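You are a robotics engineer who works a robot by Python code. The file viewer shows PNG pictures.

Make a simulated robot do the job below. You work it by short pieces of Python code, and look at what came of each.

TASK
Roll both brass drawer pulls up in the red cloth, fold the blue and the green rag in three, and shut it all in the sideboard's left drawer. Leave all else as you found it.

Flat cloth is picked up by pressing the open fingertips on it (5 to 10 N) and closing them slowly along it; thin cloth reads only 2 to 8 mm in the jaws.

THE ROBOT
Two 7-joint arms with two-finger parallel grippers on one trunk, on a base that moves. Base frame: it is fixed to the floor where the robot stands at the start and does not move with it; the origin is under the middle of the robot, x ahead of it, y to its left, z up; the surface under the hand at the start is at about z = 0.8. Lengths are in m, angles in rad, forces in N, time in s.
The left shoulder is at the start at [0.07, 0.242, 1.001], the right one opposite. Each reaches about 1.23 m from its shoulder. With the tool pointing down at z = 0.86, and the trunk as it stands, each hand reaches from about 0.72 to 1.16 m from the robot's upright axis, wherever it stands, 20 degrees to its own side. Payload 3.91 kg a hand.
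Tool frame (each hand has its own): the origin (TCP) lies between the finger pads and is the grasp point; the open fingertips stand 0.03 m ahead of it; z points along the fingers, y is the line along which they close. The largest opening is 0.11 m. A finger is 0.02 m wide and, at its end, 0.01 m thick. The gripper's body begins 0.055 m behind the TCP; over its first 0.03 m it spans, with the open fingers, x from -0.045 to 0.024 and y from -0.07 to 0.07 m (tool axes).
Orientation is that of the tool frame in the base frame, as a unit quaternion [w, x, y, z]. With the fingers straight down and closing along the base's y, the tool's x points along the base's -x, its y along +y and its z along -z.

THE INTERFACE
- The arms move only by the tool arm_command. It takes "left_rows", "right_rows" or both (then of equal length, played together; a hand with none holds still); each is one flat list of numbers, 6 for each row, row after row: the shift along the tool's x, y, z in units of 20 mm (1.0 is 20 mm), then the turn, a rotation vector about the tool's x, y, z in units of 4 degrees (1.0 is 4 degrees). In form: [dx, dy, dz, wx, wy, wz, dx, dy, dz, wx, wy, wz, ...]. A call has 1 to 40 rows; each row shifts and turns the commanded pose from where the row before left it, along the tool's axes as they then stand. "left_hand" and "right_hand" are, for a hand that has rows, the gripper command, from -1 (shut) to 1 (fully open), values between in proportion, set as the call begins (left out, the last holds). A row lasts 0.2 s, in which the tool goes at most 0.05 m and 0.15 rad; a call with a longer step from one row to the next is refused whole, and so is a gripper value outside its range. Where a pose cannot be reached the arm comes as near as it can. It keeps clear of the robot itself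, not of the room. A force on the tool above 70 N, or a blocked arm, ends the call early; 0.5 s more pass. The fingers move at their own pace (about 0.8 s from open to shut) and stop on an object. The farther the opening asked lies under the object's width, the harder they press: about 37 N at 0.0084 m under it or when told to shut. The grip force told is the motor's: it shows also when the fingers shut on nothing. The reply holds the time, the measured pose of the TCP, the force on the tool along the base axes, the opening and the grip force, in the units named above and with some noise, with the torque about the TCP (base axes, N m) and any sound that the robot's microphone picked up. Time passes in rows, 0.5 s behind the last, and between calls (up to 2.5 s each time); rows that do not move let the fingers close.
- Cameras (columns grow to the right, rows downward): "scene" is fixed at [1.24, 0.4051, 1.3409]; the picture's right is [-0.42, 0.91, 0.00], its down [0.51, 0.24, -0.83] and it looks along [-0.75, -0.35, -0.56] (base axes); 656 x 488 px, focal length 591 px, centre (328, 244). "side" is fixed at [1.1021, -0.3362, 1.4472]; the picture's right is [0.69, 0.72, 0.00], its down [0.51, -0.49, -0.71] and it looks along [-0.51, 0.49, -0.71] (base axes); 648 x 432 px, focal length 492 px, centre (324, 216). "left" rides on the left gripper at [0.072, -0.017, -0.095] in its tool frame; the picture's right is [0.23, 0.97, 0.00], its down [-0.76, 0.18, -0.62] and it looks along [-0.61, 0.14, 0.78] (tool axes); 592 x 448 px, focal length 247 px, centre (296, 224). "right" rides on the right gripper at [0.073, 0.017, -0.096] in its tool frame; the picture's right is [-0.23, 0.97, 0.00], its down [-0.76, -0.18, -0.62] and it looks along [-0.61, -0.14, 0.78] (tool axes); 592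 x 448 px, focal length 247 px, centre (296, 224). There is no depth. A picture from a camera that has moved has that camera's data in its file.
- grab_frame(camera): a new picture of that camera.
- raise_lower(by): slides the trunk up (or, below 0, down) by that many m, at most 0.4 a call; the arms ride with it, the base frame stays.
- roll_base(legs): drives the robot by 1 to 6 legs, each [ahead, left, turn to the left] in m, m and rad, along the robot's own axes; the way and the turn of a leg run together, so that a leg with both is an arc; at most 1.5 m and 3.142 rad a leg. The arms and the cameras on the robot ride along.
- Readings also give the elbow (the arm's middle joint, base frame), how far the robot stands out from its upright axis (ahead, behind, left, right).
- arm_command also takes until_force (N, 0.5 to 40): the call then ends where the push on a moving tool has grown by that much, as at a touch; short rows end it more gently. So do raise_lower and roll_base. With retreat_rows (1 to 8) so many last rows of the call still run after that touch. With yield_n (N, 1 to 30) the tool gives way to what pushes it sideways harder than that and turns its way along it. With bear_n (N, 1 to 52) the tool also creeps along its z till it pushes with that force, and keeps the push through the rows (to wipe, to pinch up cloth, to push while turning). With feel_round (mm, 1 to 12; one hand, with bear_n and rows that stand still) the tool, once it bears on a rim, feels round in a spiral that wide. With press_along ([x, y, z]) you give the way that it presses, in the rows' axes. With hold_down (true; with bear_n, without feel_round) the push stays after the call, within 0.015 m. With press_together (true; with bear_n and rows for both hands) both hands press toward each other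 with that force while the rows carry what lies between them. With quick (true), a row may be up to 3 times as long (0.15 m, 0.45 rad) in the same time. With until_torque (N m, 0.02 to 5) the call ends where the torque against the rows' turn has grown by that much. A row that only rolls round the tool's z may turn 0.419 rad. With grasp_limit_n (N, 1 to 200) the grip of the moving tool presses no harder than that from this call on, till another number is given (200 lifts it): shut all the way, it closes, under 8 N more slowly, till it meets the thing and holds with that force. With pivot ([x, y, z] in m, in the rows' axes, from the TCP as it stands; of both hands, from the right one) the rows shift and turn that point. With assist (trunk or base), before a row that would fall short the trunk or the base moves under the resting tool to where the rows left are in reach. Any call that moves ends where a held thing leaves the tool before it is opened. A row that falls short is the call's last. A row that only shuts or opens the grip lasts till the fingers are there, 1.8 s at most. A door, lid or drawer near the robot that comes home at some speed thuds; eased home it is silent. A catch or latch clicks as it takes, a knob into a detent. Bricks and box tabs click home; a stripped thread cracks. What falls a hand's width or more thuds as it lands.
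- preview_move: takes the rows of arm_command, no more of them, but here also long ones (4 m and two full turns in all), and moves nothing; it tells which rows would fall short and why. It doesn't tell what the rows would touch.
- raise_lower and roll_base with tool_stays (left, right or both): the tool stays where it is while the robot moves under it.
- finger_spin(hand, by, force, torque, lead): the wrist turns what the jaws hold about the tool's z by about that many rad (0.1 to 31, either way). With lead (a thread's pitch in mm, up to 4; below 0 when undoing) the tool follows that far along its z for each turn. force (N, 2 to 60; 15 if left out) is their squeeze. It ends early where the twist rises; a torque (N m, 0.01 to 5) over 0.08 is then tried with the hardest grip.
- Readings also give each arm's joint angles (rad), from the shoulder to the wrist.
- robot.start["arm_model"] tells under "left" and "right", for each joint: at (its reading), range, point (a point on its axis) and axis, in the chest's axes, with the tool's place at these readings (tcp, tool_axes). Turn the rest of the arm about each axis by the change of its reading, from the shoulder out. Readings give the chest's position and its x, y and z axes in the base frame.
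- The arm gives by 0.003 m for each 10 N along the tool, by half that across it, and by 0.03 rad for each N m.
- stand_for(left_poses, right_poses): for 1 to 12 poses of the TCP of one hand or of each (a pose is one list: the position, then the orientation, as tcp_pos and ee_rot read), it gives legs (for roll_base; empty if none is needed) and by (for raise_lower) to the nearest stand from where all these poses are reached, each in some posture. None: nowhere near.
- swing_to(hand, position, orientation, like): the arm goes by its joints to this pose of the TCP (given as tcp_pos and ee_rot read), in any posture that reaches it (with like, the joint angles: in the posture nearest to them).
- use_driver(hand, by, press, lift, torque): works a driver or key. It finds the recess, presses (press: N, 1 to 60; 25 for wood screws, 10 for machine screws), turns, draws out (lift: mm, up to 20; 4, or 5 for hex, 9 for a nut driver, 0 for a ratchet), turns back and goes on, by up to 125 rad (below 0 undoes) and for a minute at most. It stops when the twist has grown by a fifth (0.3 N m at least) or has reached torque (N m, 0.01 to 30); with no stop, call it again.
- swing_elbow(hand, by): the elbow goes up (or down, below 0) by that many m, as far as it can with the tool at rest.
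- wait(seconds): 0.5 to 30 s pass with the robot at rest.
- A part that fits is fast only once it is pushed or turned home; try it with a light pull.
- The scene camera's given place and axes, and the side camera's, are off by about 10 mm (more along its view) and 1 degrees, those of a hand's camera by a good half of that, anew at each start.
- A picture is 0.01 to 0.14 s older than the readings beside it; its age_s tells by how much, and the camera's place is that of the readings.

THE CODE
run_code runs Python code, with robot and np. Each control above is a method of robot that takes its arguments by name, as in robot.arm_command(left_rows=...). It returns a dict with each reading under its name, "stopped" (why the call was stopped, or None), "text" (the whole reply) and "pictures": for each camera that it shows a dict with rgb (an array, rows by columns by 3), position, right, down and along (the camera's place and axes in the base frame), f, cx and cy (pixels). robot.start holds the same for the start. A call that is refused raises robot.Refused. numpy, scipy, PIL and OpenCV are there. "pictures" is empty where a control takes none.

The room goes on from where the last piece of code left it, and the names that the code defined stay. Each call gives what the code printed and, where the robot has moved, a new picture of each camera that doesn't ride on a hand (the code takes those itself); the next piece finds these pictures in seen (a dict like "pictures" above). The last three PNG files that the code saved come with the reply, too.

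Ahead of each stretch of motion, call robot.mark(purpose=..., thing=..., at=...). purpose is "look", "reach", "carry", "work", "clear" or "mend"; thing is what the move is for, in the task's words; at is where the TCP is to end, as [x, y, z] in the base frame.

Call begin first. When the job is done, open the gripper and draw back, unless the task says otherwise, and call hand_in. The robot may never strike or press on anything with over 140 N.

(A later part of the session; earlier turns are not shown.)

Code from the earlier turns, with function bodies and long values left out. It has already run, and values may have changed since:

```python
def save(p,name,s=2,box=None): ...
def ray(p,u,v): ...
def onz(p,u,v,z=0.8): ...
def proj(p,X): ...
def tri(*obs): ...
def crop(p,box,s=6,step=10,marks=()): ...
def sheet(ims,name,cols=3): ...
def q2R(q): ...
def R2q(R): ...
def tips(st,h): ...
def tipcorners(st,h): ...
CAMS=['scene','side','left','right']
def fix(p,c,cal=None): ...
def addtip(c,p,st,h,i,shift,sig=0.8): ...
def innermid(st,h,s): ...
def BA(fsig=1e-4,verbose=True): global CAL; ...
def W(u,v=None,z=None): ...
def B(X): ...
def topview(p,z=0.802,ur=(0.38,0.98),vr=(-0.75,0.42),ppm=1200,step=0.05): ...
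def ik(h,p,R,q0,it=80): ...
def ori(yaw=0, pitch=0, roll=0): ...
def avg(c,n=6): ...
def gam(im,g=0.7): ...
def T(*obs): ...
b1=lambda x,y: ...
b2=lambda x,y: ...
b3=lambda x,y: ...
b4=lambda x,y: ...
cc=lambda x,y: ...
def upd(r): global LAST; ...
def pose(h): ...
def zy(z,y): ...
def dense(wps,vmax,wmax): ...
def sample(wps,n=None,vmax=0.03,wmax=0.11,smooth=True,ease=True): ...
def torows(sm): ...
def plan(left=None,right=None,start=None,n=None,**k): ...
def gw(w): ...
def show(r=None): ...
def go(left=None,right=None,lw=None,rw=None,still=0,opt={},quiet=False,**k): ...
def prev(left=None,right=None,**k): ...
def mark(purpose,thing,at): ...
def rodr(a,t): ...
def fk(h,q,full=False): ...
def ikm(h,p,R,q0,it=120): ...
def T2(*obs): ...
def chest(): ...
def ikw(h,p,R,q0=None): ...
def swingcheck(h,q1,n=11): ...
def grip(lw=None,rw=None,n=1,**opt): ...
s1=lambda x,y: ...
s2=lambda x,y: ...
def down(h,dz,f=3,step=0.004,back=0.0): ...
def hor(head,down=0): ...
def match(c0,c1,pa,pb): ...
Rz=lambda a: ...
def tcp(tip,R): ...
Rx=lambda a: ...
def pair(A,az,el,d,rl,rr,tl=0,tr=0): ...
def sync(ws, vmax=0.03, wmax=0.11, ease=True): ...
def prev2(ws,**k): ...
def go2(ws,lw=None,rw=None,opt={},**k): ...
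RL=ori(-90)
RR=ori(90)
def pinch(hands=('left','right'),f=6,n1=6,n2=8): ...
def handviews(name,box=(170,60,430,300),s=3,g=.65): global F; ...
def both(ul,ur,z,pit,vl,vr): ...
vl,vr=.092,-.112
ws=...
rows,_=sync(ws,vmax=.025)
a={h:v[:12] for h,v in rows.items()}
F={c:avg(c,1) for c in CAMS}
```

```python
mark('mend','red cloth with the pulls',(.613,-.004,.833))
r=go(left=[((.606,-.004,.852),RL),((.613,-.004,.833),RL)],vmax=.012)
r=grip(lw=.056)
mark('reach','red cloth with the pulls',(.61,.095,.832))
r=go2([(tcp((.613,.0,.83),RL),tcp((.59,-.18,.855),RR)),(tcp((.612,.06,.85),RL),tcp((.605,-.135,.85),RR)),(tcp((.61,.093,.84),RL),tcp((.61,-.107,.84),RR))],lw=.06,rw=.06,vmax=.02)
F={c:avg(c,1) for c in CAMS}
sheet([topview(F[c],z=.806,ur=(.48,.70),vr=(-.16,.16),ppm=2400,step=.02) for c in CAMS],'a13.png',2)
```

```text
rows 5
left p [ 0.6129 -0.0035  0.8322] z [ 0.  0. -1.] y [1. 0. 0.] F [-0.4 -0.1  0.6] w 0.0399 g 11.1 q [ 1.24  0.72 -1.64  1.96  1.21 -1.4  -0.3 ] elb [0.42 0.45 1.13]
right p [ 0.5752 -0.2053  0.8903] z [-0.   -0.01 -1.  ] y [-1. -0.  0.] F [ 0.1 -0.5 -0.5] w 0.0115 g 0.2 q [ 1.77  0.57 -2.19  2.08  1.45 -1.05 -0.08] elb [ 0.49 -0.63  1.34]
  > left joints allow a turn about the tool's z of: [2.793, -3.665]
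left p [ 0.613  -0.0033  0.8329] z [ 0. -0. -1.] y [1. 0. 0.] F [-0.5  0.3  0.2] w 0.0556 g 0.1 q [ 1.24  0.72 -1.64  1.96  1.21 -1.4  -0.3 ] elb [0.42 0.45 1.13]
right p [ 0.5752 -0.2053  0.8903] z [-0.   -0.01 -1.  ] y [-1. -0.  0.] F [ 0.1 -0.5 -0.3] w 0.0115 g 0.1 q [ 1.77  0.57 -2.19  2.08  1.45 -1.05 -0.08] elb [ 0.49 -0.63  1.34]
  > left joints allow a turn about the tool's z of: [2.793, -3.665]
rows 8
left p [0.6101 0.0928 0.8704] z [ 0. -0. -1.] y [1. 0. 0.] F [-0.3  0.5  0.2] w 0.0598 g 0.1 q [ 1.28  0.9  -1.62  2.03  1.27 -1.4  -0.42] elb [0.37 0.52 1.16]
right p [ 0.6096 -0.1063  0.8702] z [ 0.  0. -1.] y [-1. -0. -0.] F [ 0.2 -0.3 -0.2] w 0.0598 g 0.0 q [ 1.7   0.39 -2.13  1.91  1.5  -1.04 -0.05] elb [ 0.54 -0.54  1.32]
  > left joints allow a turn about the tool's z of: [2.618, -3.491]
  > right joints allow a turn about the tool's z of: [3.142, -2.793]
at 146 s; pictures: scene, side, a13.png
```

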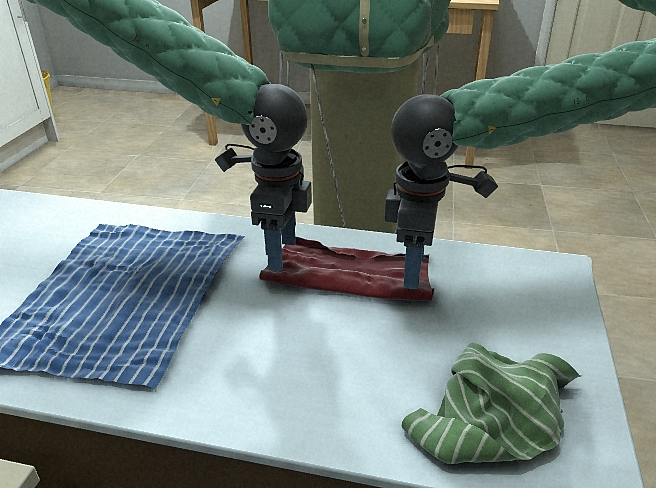

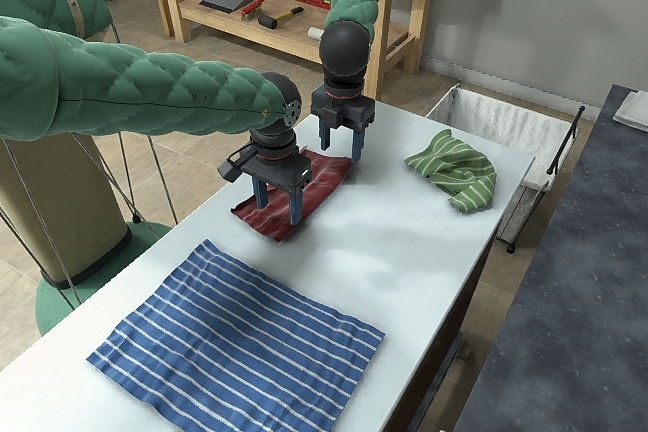

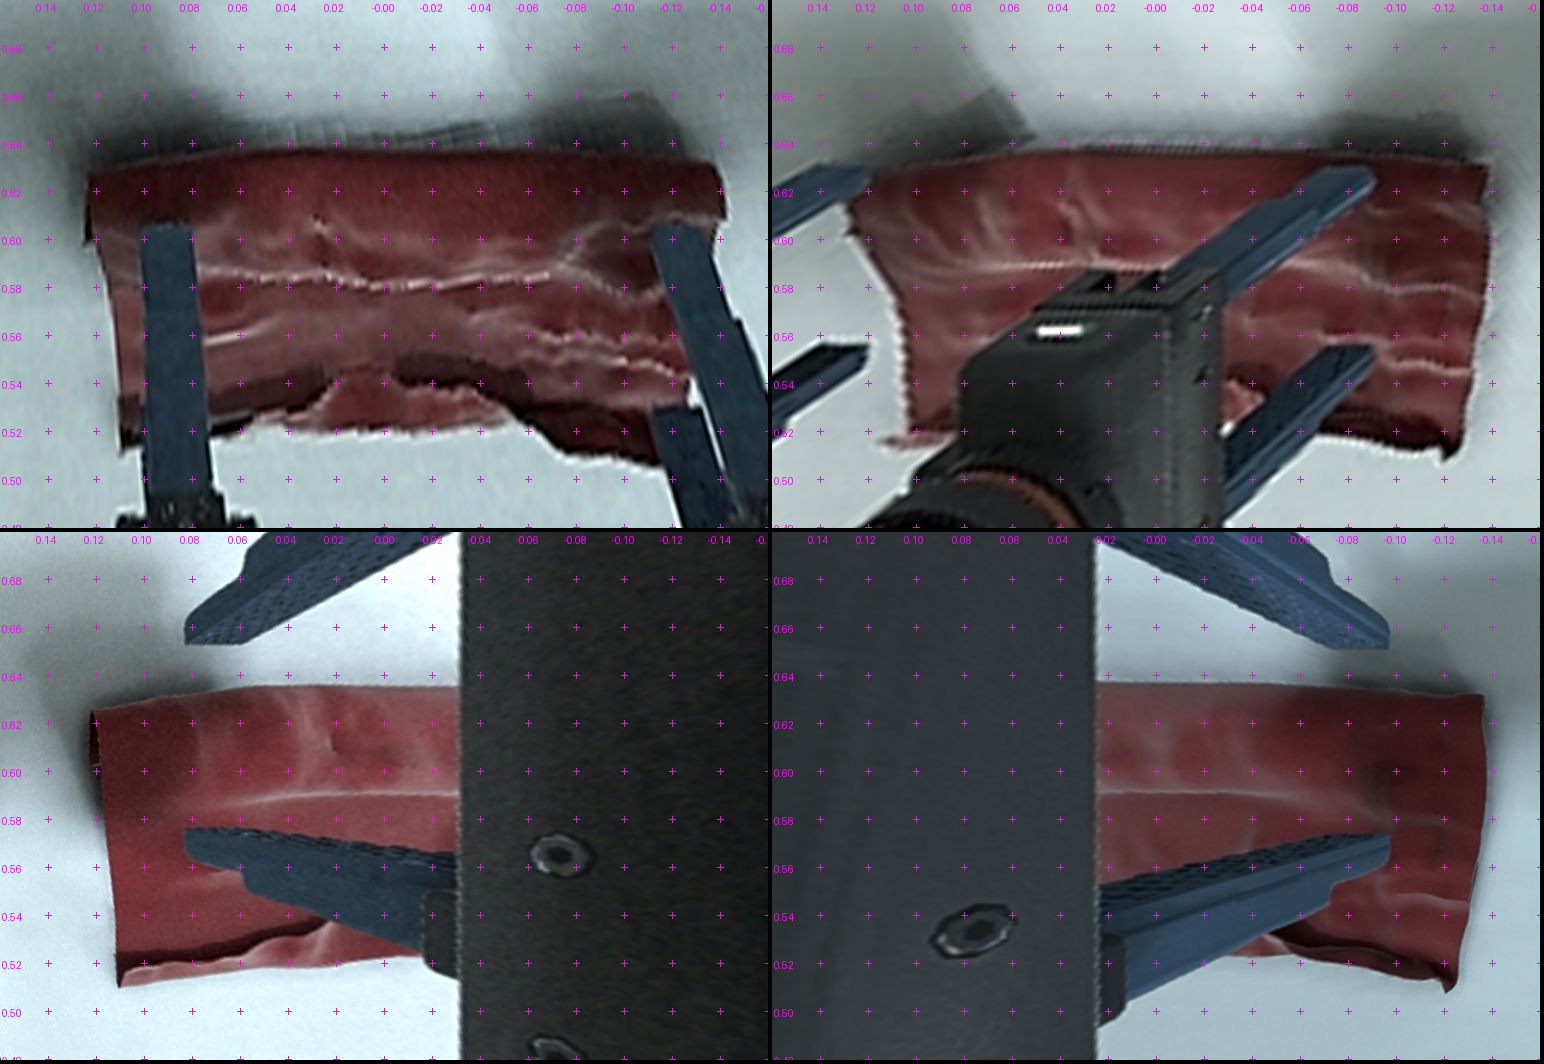

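```python
vl,vr=.090,-.104
r=go2([both(.610,.611,.8035,0,vl,vr)],lw=.053,rw=.053,vmax=.012)
pinch(f=4,n1=5,n2=9)
handviews('h6.png',(180,90,420,300),3.2)
```

```text
rows 4
left p [0.6106 0.0894 0.8334] z [-0.  0. -1.] y [ 1.   -0.01 -0.  ] F [-0.3  0.7 -0.2] w 0.0528 g 0.0 q [ 1.23  0.88 -1.64  1.99  1.23 -1.37 -0.43] elb [0.37 0.52 1.14]
right p [ 0.6102 -0.104   0.8333] z [ 0.  0. -1.] y [-1. -0. -0.] F [ 0.7 -0.2 -0.2] w 0.0528 g 0.1 q [ 1.66  0.37 -2.15  1.88  1.46 -1.02 -0.05] elb [ 0.54 -0.53  1.3 ]
  > left joints allow a turn about the tool's z of: [2.618, -3.491]
  > right joints allow a turn about the tool's z of: [3.142, -2.793]
left p [0.6105 0.0897 0.831 ] z [-0.01  0.   -1.  ] y [ 1.   -0.01 -0.01] F [-0.6  0.   4.4] w 0.0528 g 0.1 q [ 1.23  0.88 -1.64  1.99  1.23 -1.37 -0.43] elb [0.37 0.51 1.14]
right p [ 0.6112 -0.1036  0.8318] z [-0.  0. -1.] y [-1.  0.  0.] F [-0.2  0.2  3.4] w 0.0528 g 0.1 q [ 1.65  0.37 -2.15  1.87  1.47 -1.02 -0.05] elb [ 0.54 -0.53  1.29]
  > left joints allow a turn about the tool's z of: [2.618, -3.491]
  > right joints allow a turn about the tool's z of: [3.142, -2.793]
left p [0.6105 0.0893 0.8314] z [-0.  0. -1.] y [ 1.   -0.01 -0.  ] F [-0.6 -1.7  4.6] w 0.0035 g 9.0 q [ 1.23  0.88 -1.64  1.99  1.22 -1.36 -0.43] elb [0.37 0.52 1.14]
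right p [ 0.6109 -0.1029  0.8315] z [-0.  0. -1.] y [-1. -0.  0.] F [0.8 1.7 2.4] w 0.0059 g 14.9 q [ 1.65  0.37 -2.15  1.87  1.46 -1.02 -0.05] elb [ 0.54 -0.53  1.29]
  > left joints allow a turn about the tool's z of: [2.618, -3.491]
  > right joints allow a turn about the tool's z of: [3.142, -2.793]
at 154 s; pictures: scene, side, h6.png
```

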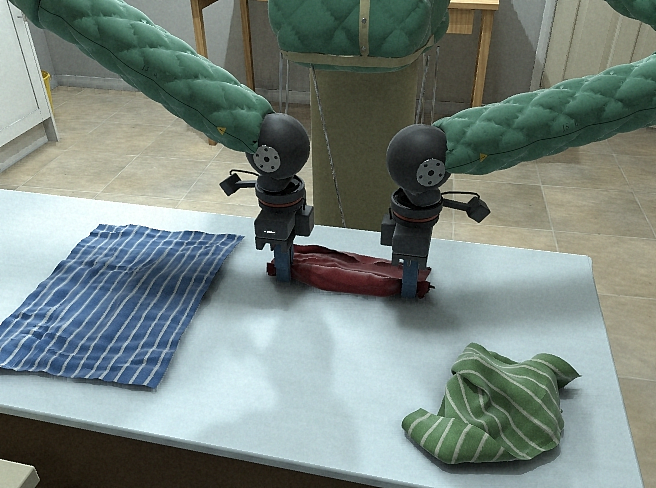

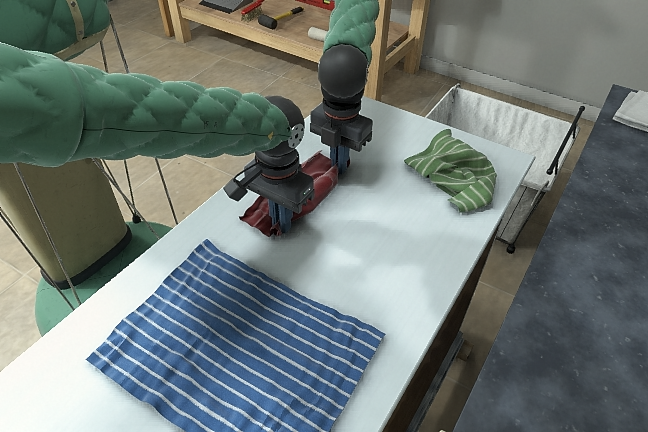

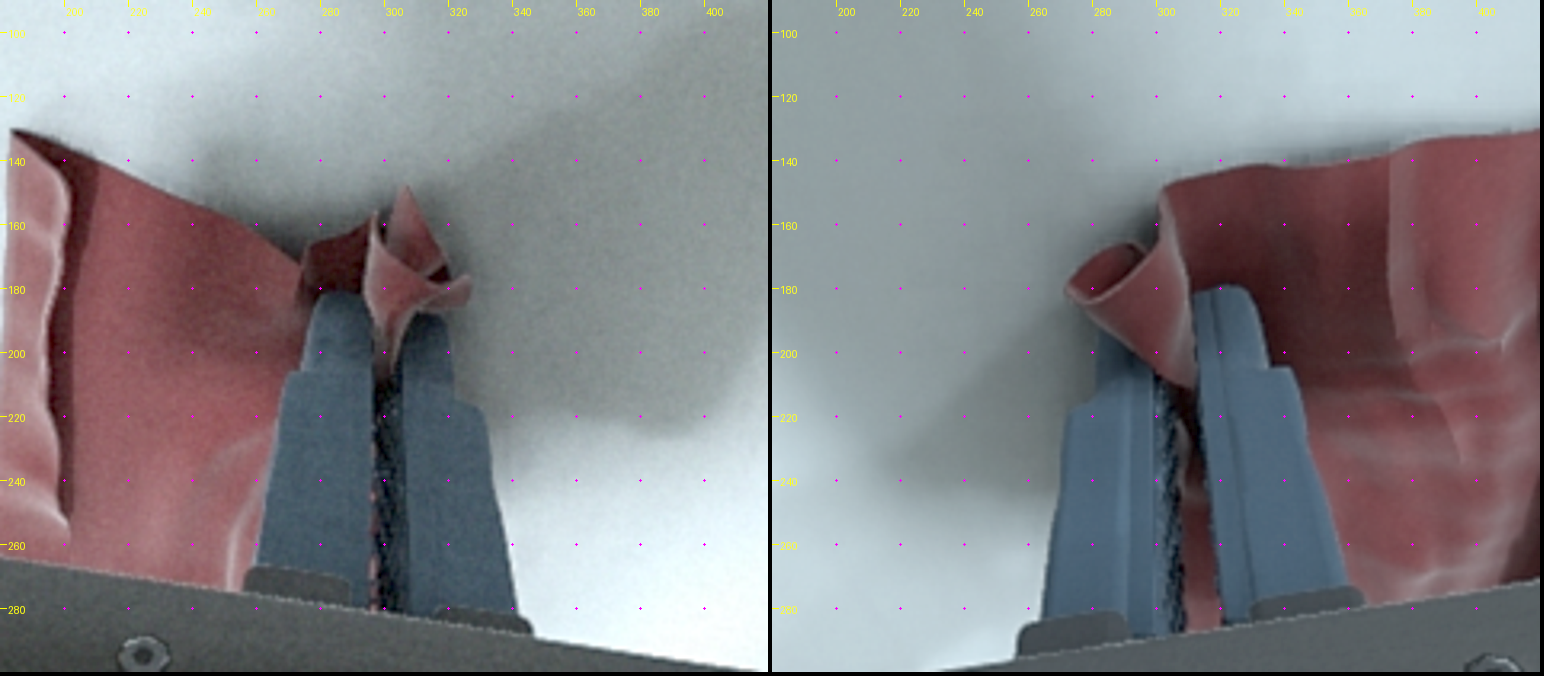

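```python
mark('work','red cloth with the pulls',(.655,.088,.95))
vl,vr=.088,-.102
r=go2([both(.614,.614,.82,0,vl,vr),both(.626,.626,.848,0,vl,vr)],lw=0,rw=0,opt=dict(grasp_limit_n=25),vmax=.012)
def fixedviews(name,b1=(240,150,480,340),b2=(200,100,420,290)):
    global F
    F={c:avg(c,1) for c in CAMS}
    sheet([gam(crop(F['scene'],b1,3.2,20)),gam(crop(F['side'],b2,3.2,20)),gam(crop(F['left'],(160,60,440,300),2.6,20)),gam(crop(F['right'],(160,60,440,300),2.6,20))],name,2)
fixedviews('a14.png')
```

```text
rows 5
left p [0.626  0.0882 0.8758] z [-0.01 -0.   -1.  ] y [ 1.    0.   -0.01] F [-0.5 -0.7 -0.5] w 0.0032 g 21.3 q [ 1.27  0.88 -1.6   1.99  1.28 -1.42 -0.44] elb [0.37 0.52 1.16]
right p [ 0.6261 -0.1025  0.876 ] z [ 0.  0. -1.] y [-1. -0. -0.] F [ 0.   1.4 -1.2] w 0.0053 g 23.3 q [ 1.7   0.39 -2.12  1.88  1.52 -1.05 -0.09] elb [ 0.54 -0.54  1.32]
  > left joints allow a turn about the tool's z of: [2.618, -3.491]
  > right joints allow a turn about the tool's z of: [3.142, -2.793]
at 155 s; pictures: scene, side, a14.png
```

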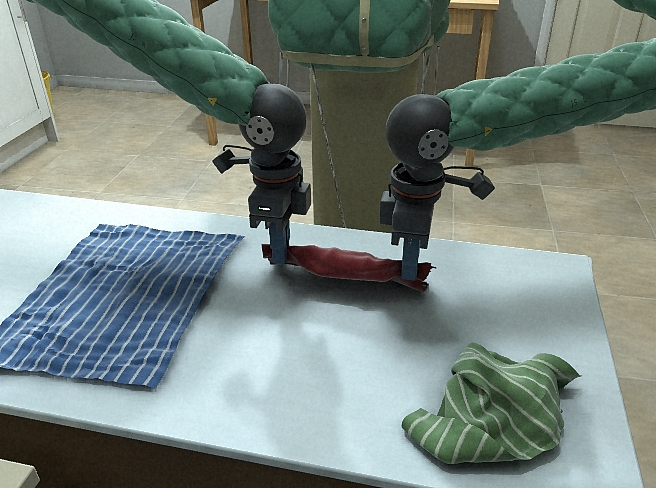

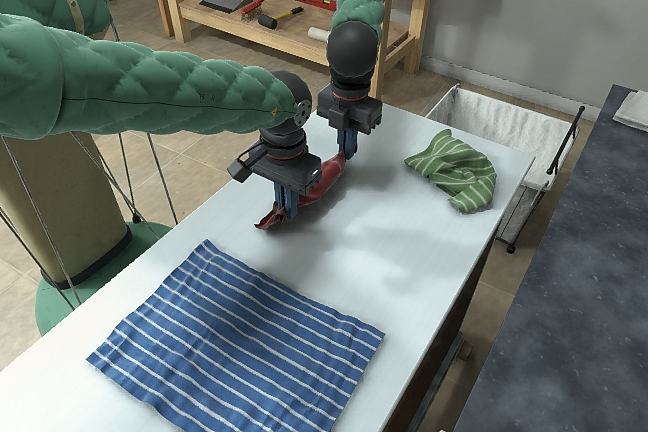

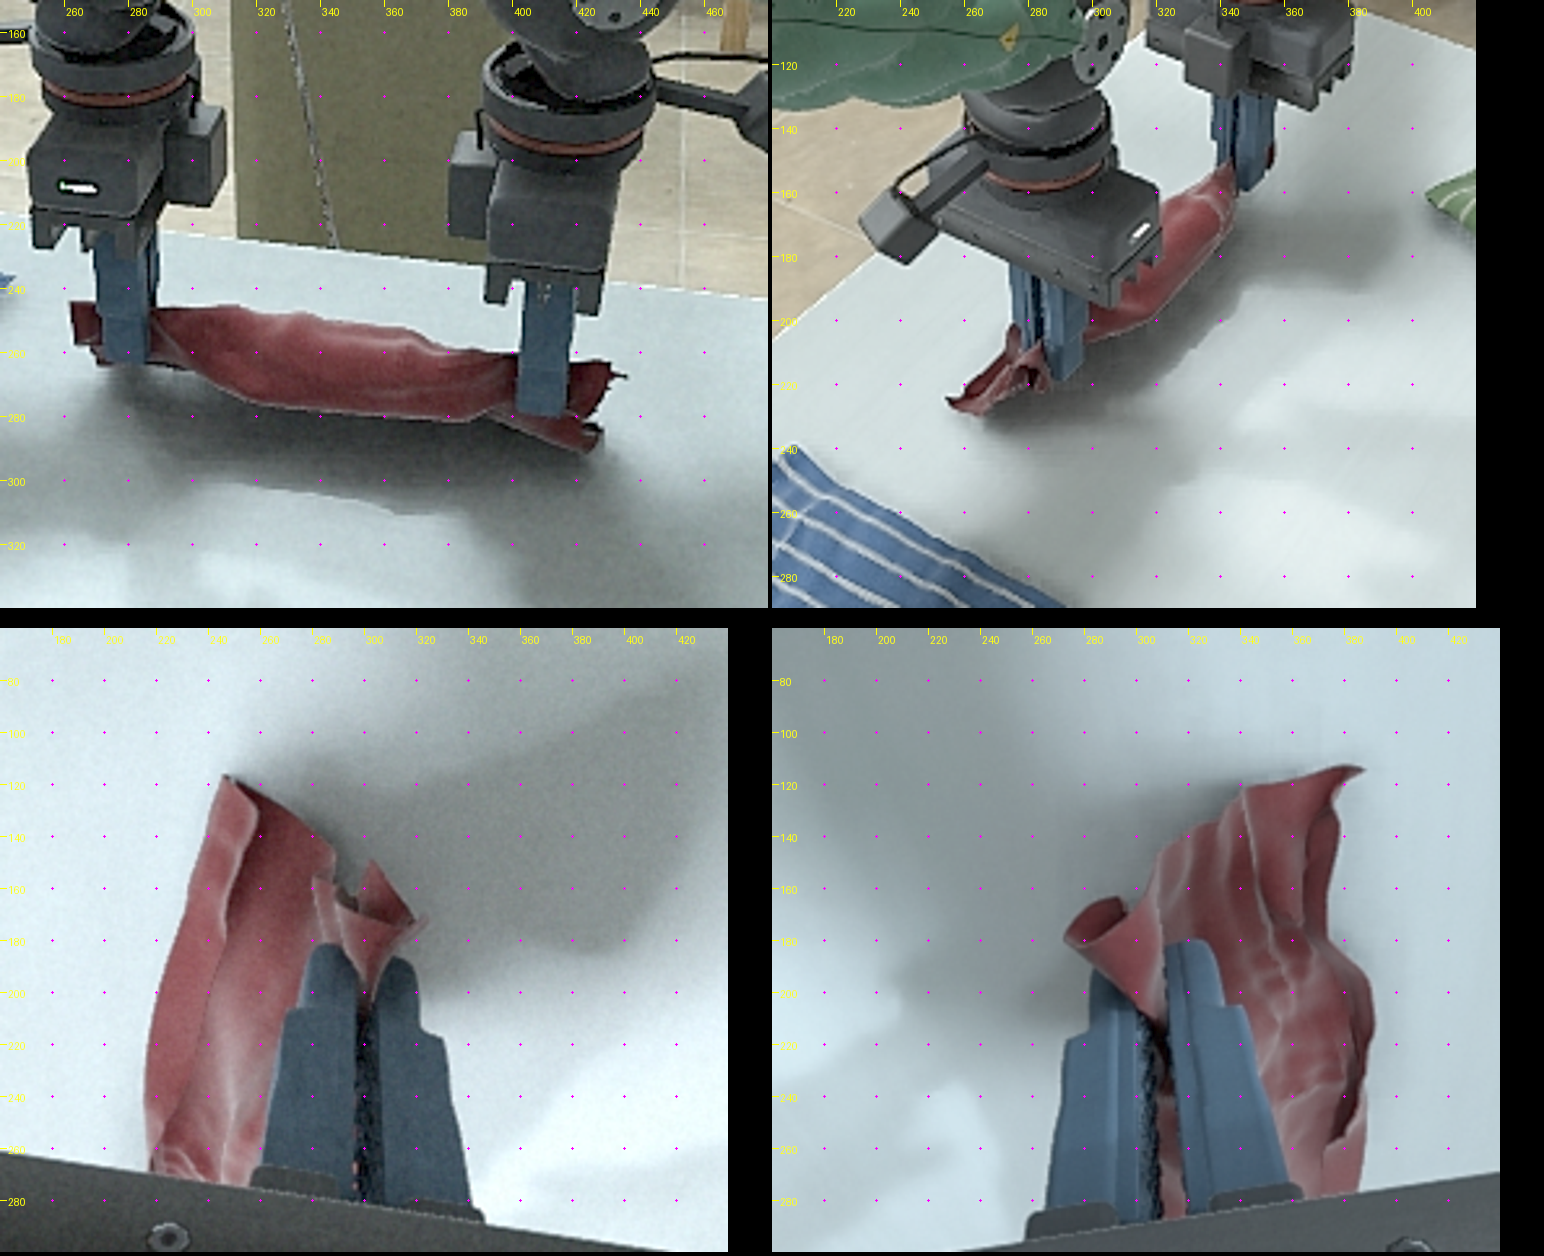

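```python
r=go2([both(.655,.655,.888,0,vl,vr),both(.685,.685,.908,0,vl,vr)],vmax=.018)
fixedviews('a15.png')
```

```text
rows 6
left p [0.6847 0.088  0.9392] z [ 0. -0. -1.] y [1. 0. 0.] F [-0.3 -0.4 -0.7] w 0.0032 g 20.9 q [ 1.36  0.84 -1.56  1.9   1.38 -1.48 -0.51] elb [0.4  0.5  1.19]
right p [ 0.6848 -0.102   0.9381] z [ 0. -0. -1.] y [-1. -0. -0.] F [-0.1  1.3 -1.2] w 0.0053 g 24.2 q [ 1.75  0.39 -2.06  1.78  1.64 -1.13 -0.22] elb [ 0.53 -0.54  1.35]
  > left joints allow a turn about the tool's z of: [2.443, -3.491]
  > right joints allow a turn about the tool's z of: [3.491, -2.618]
at 157 s; pictures: scene, side, a15.png
```

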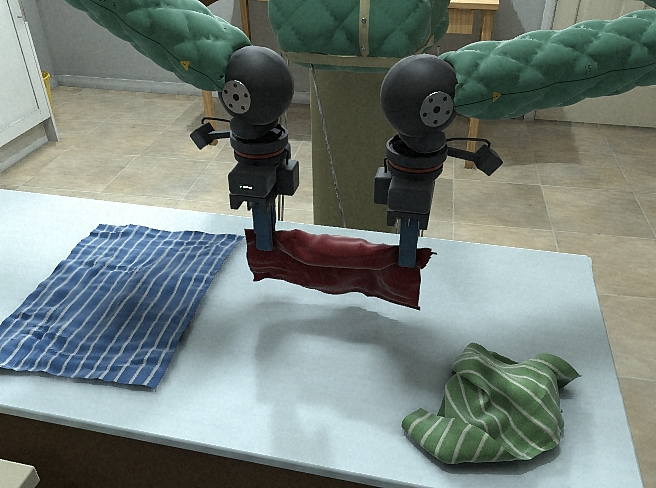

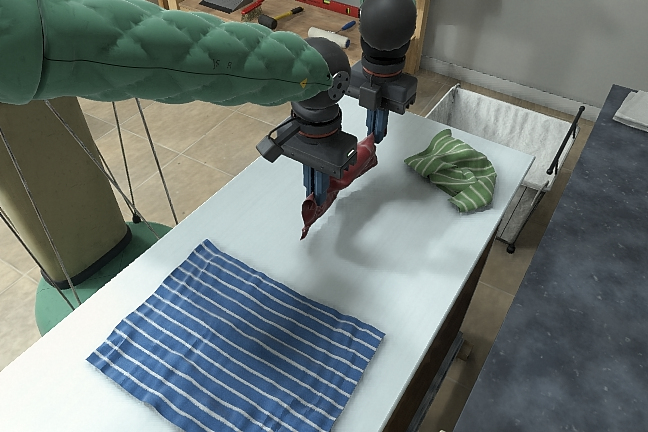

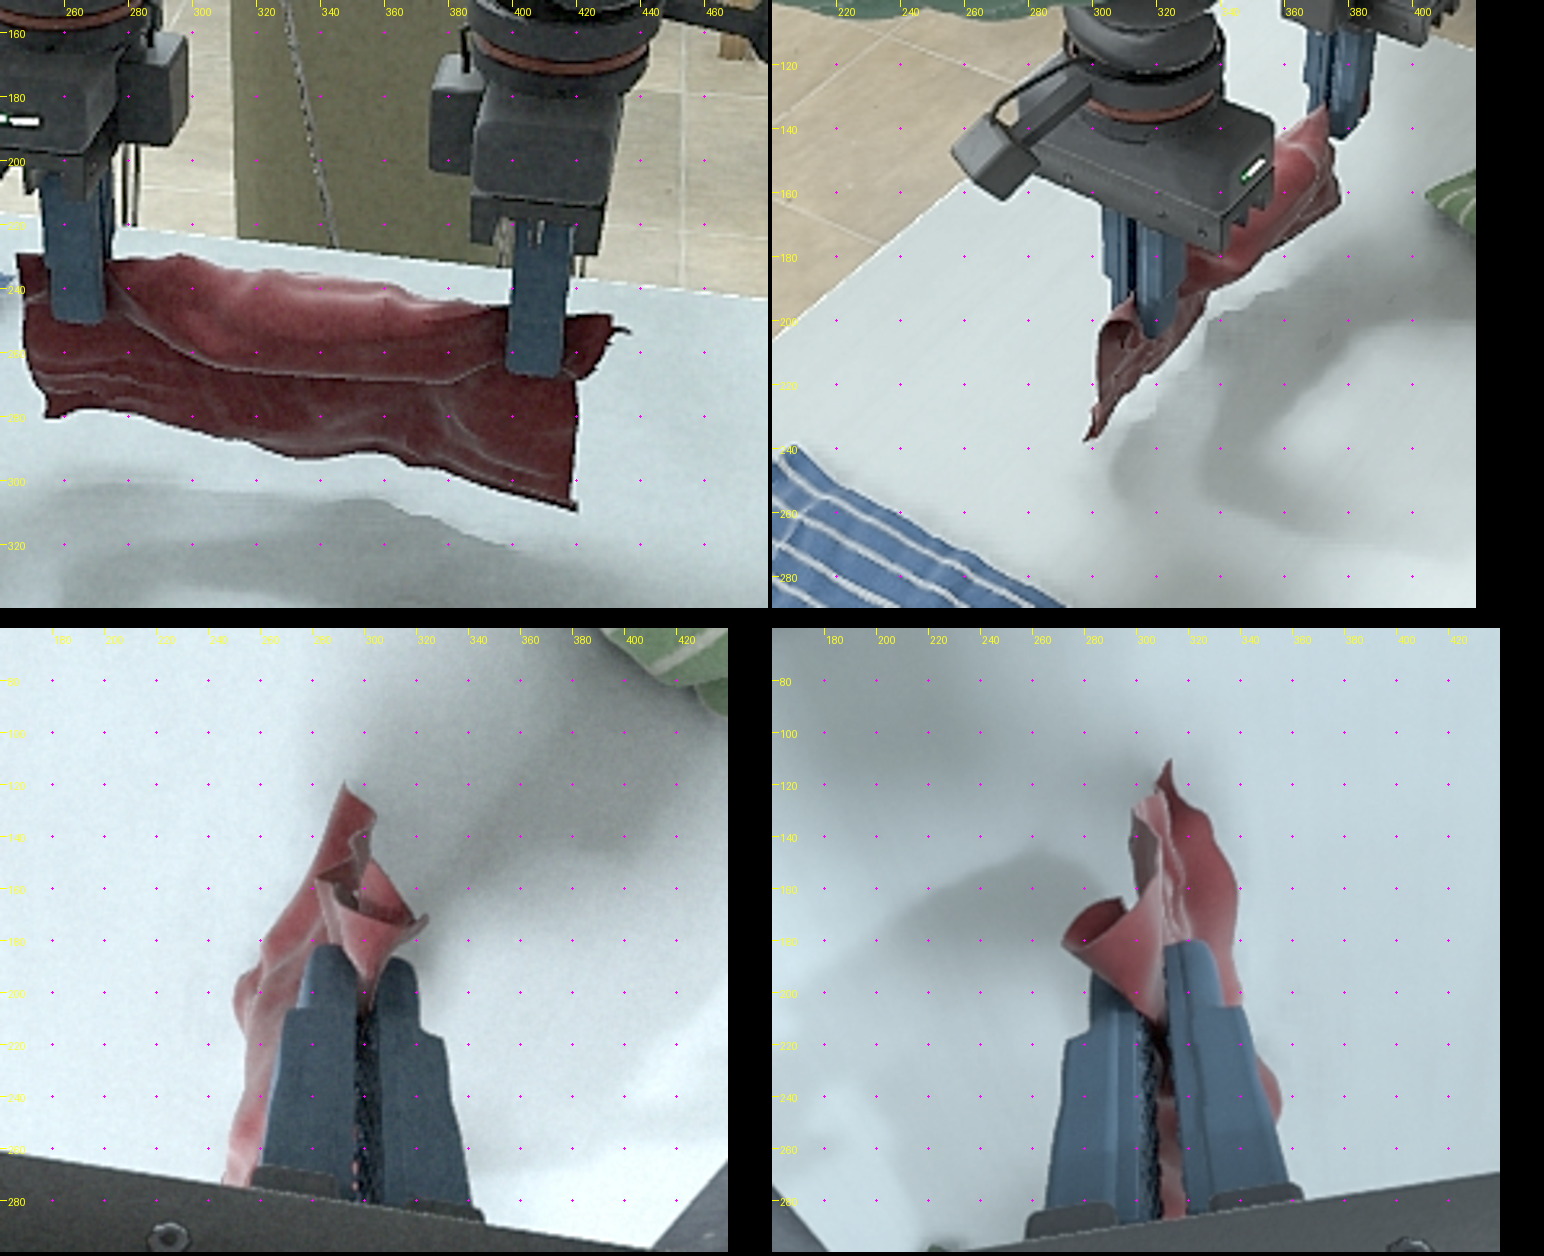

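```python
a_,e=T(('scene',254,280),('side',297,237.5),('right',313,110));print(a_,e)
b_,e=T(('scene',420,309),('left',293,119));print(b_,e)
L_=0.908-min(a_[2],b_[2]);print(L_)
z0=0.8+L_
ws=[both(.675,.675,z0+.004,0,vl,vr),both(.645,.645,z0-.014,0,vl,vr),both(.60,.60,.835,0,vl,vr),both(.565,.565,.818,0,vl,vr),both(.535,.535,.811,0,vl,vr),both(.527,.527,.8065,0,vl,vr)]
mark('work','red cloth with the pulls',(.527,.088,.836))
if 0.05<L_<0.1:
    r=go2(ws,vmax=.012)
    fixedviews('a16.png')
```

```text
[ 0.67   -0.1321  0.8355] [0.0015, 0.0034, 0.0026]
[0.6752 0.1099 0.8263] [0.0003, 0.0003]
0.08174594011752612
rows 19
left p [0.5273 0.0881 0.8362] z [-0.    0.01 -1.  ] y [ 1.   -0.01 -0.  ] F [-0.2  0.3  0.4] w 0.0032 g 20.8 q [ 1.2   0.95 -1.66  2.17  1.15 -1.38 -0.31] elb [0.34 0.54 1.14]
right p [ 0.5267 -0.1013  0.8376] z [-0.01 -0.   -1.  ] y [-1.   -0.    0.01] F [ 0.4  0.7 -0.6] w 0.0053 g 23.9 q [ 1.66  0.37 -2.17  2.04  1.37 -1.03  0.14] elb [ 0.54 -0.53  1.3 ]
  > left joints allow a turn about the tool's z of: [2.793, -3.491]
  > right joints allow a turn about the tool's z of: [2.967, -3.142]
at 162 s; pictures: scene, side, a16.png
```

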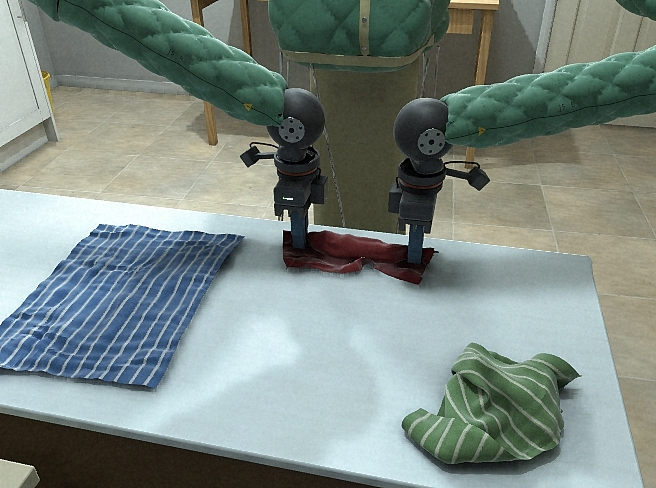

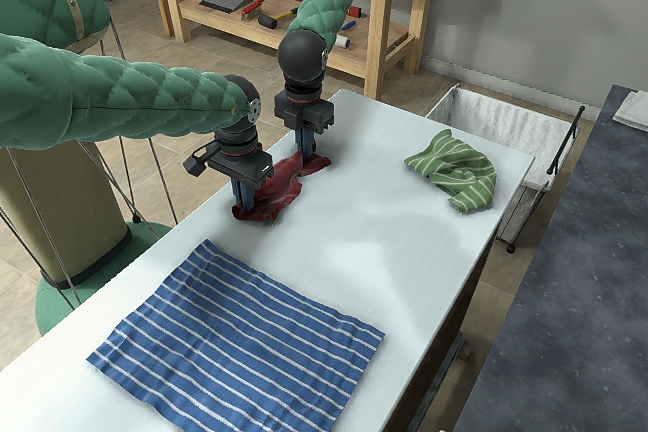

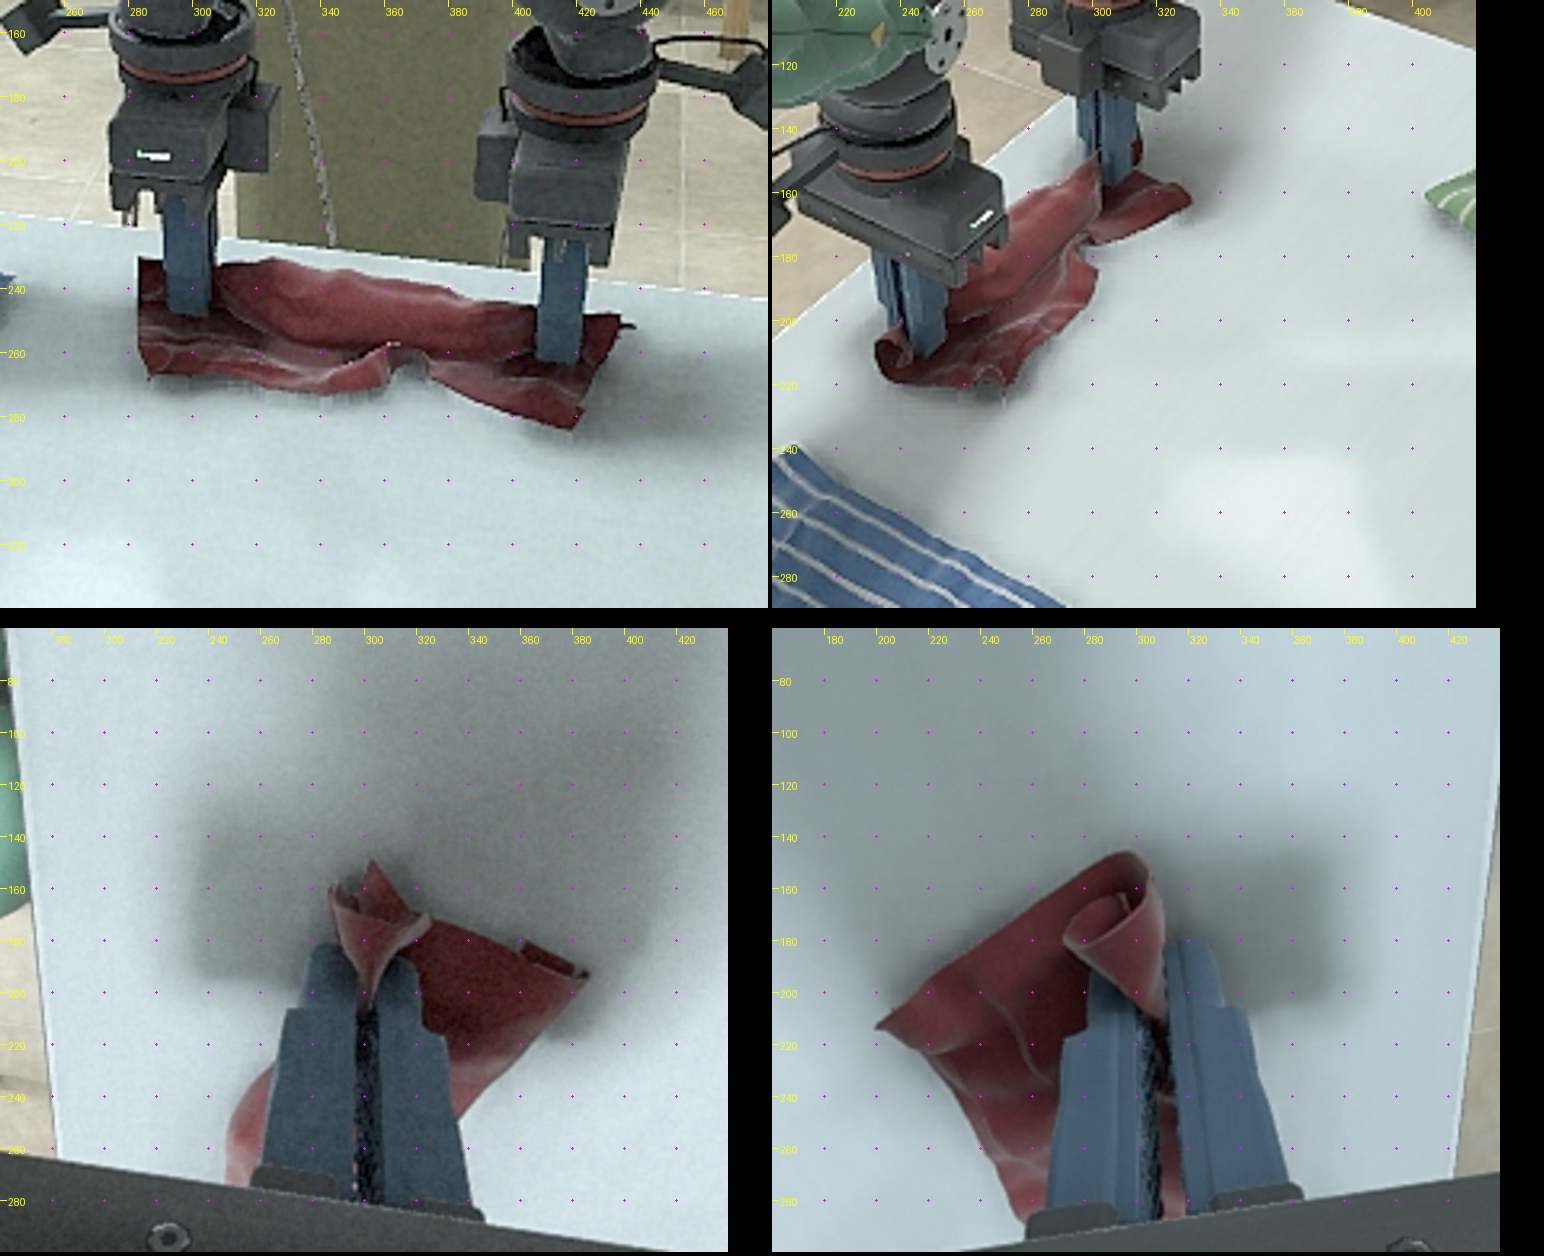

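```python
r=grip(lw=.022,rw=.022)
mark('reach','red cloth',(.57,.09,.832))
r=go2([both(.528,.528,.83,0,vl,vr),both(.55,.55,.838,0,vl+.002,vr-.003),both(.57,.57,.826,0,vl+.003,vr-.005)],vmax=.015)
F={c:avg(c,1) for c in CAMS}
sheet([topview(F[c],z=.804,ur=(.46,.64),vr=(-.16,.16),ppm=2400,step=.02) for c in CAMS],'a17.png',2)
sheet([gam(crop(F[c],(150,60,450,300),2.6,20)) for c in('left','right')],'b17.png',2)
```

```text
left p [0.5273 0.0889 0.8356] z [-0.    0.01 -1.  ] y [ 1.   -0.01 -0.  ] F [-0.2  0.6  0.1] w 0.022 g 0.1 q [ 1.2   0.95 -1.66  2.17  1.15 -1.38 -0.31] elb [0.34 0.54 1.14]
right p [ 0.5269 -0.1017  0.8371] z [-0.01 -0.   -1.  ] y [-1.   -0.    0.01] F [ 0.3  0.2 -0.7] w 0.022 g 0.1 q [ 1.66  0.37 -2.17  2.04  1.37 -1.03  0.13] elb [ 0.54 -0.53  1.3 ]
  > left joints allow a turn about the tool's z of: [2.793, -3.491]
  > right joints allow a turn about the tool's z of: [2.967, -3.142]
rows 6
left p [0.5697 0.0907 0.8565] z [ 0. -0. -1.] y [1. 0. 0.] F [-0.4  0.5  0. ] w 0.022 g 0.1 q [ 1.23  0.93 -1.62  2.1   1.21 -1.4  -0.36] elb [0.35 0.53 1.15]
right p [ 0.5694 -0.1073  0.8569] z [ 0.01  0.   -1.  ] y [-1.   -0.   -0.01] F [-0.2  0.2 -0.4] w 0.022 g 0.1 q [ 1.69  0.39 -2.15  1.99  1.43 -1.03  0.04] elb [ 0.54 -0.54  1.31]
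  > left joints allow a turn about the tool's z of: [2.618, -3.491]
  > right joints allow a turn about the tool's z of: [2.967, -2.967]
at 164 s; pictures: scene, side, a17.png, b17.png
```

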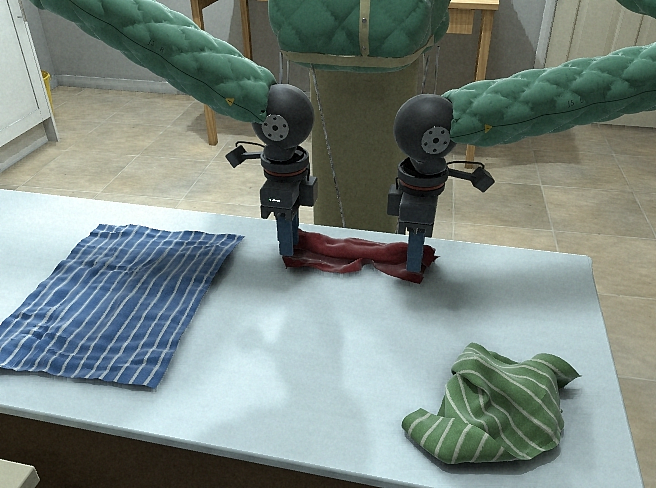

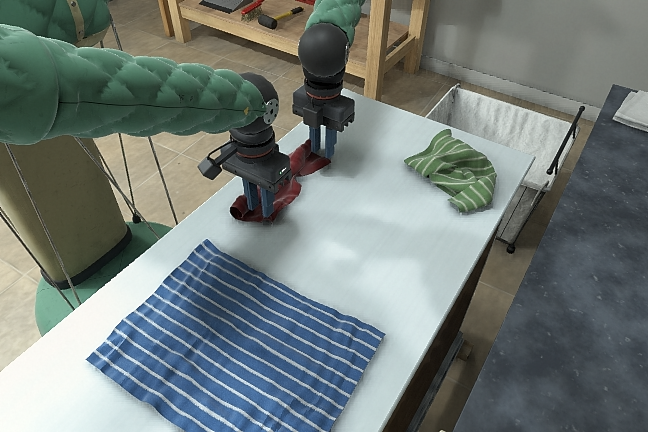

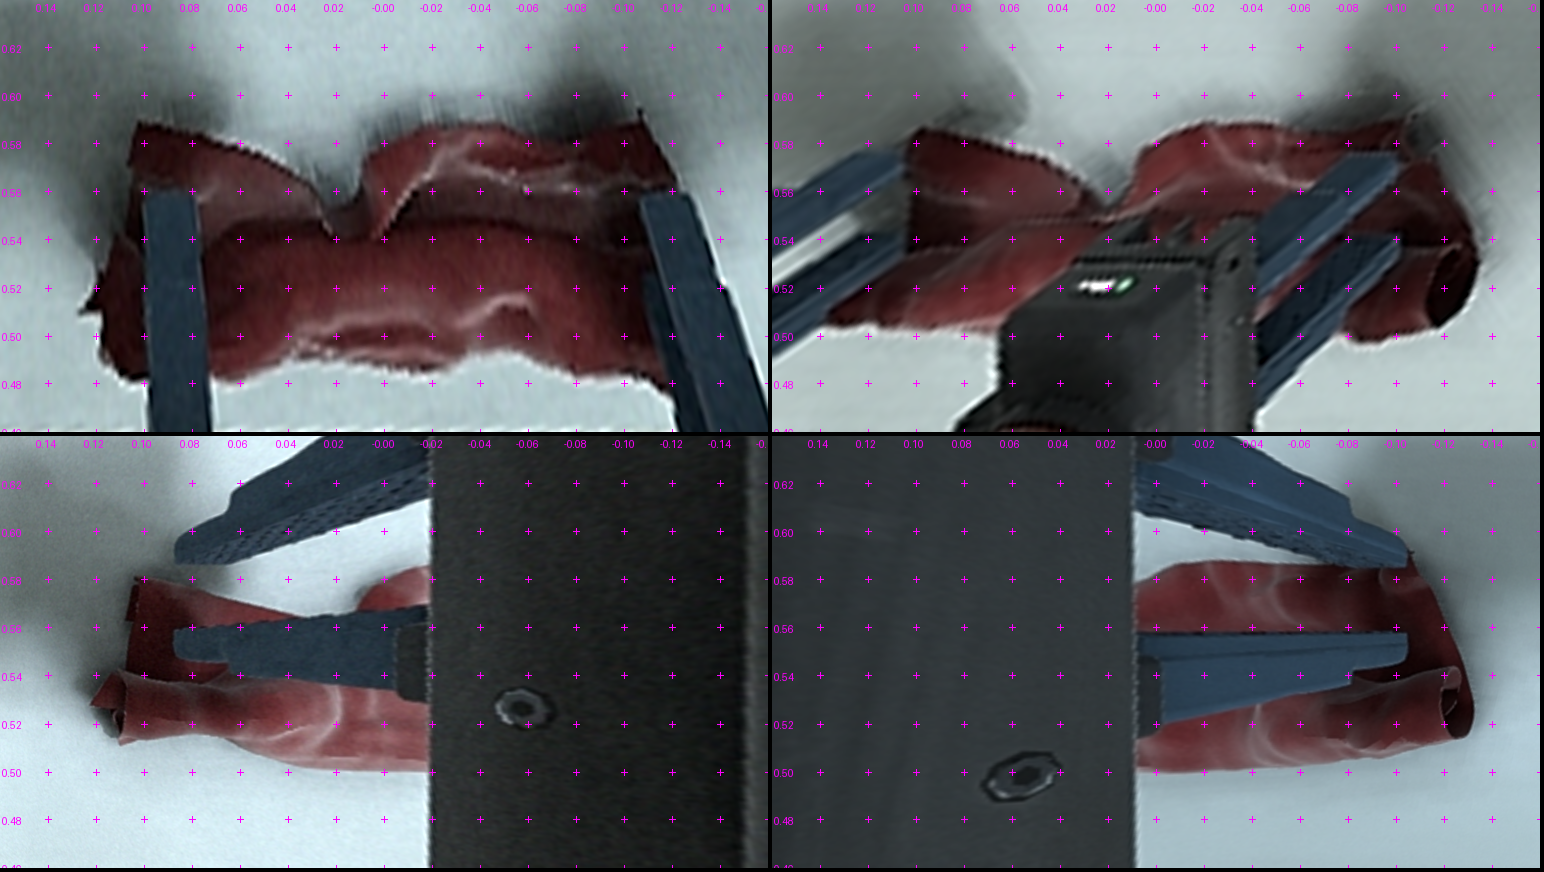

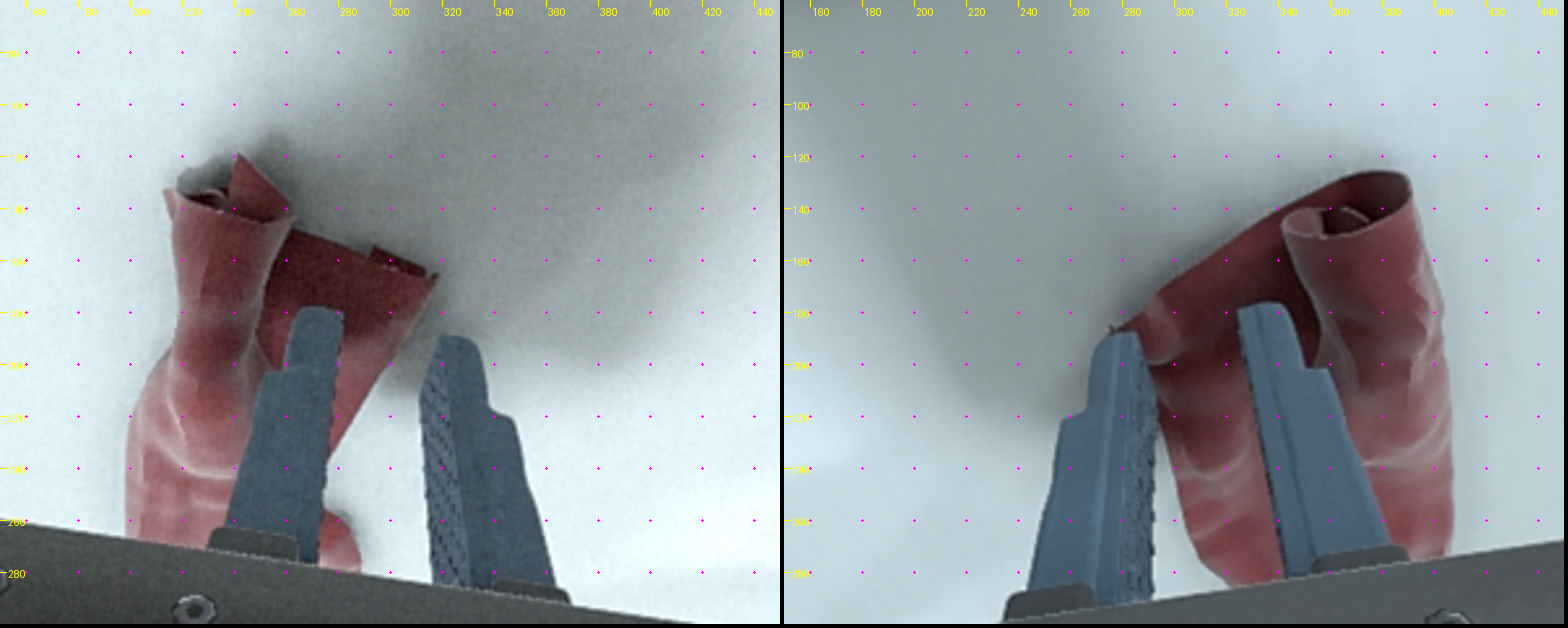

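```python
vl,vr=.087,-.094
r=go2([both(.5645,.571,.812,0,vl,vr),both(.5645,.571,.804,0,vl,vr)],lw=.021,rw=.021,vmax=.01)
pinch(n1=5,n2=7)
fixedviews('a18.png')
```

```text
rows 4
left p [0.5641 0.0874 0.8336] z [ 0. -0. -1.] y [1. 0. 0.] F [-0.5  0.6 -0.1] w 0.022 g 0.0 q [ 1.21  0.92 -1.65  2.09  1.18 -1.37 -0.35] elb [0.35 0.53 1.14]
right p [ 0.5715 -0.093   0.834 ] z [-0. -0. -1.] y [-1.  0.  0.] F [ 0.1 -0.  -0.4] w 0.0192 g 0.1 q [ 1.65  0.36 -2.15  1.94  1.42 -1.03  0.04] elb [ 0.54 -0.52  1.29]
  > left joints allow a turn about the tool's z of: [2.618, -3.491]
  > right joints allow a turn about the tool's z of: [2.967, -2.967]
left p [0.5648 0.0872 0.8309] z [ 0. -0. -1.] y [1. 0. 0.] F [-1.4  0.9  7.1] w 0.0192 g 0.1 q [ 1.21  0.92 -1.65  2.09  1.18 -1.36 -0.35] elb [0.35 0.53 1.14]
right p [ 0.5716 -0.0934  0.8315] z [-0.  0. -1.] y [-1.  0.  0.] F [-0.1 -1.   6. ] w 0.0192 g 0.1 q [ 1.65  0.36 -2.15  1.94  1.42 -1.03  0.04] elb [ 0.54 -0.52  1.29]
  > left joints allow a turn about the tool's z of: [2.618, -3.491]
  > right joints allow a turn about the tool's z of: [2.967, -2.967]
left p [0.5656 0.0871 0.8312] z [ 0. -0. -1.] y [1. 0. 0.] F [-0.5 -0.5  6.7] w 0.0018 g 16.9 q [ 1.21  0.92 -1.65  2.08  1.18 -1.37 -0.36] elb [0.35 0.53 1.14]
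right p [ 0.5715 -0.0935  0.8315] z [ 0.  0. -1.] y [-1. -0. -0.] F [-1.1 -0.3  5.7] w 0.0021 g 9.1 q [ 1.65  0.36 -2.15  1.94  1.41 -1.03  0.04] elb [ 0.54 -0.52  1.29]
  > left joints allow a turn about the tool's z of: [2.618, -3.491]
  > right joints allow a turn about the tool's z of: [2.967, -2.967]
at 169 s; pictures: scene, side, a18.png
```

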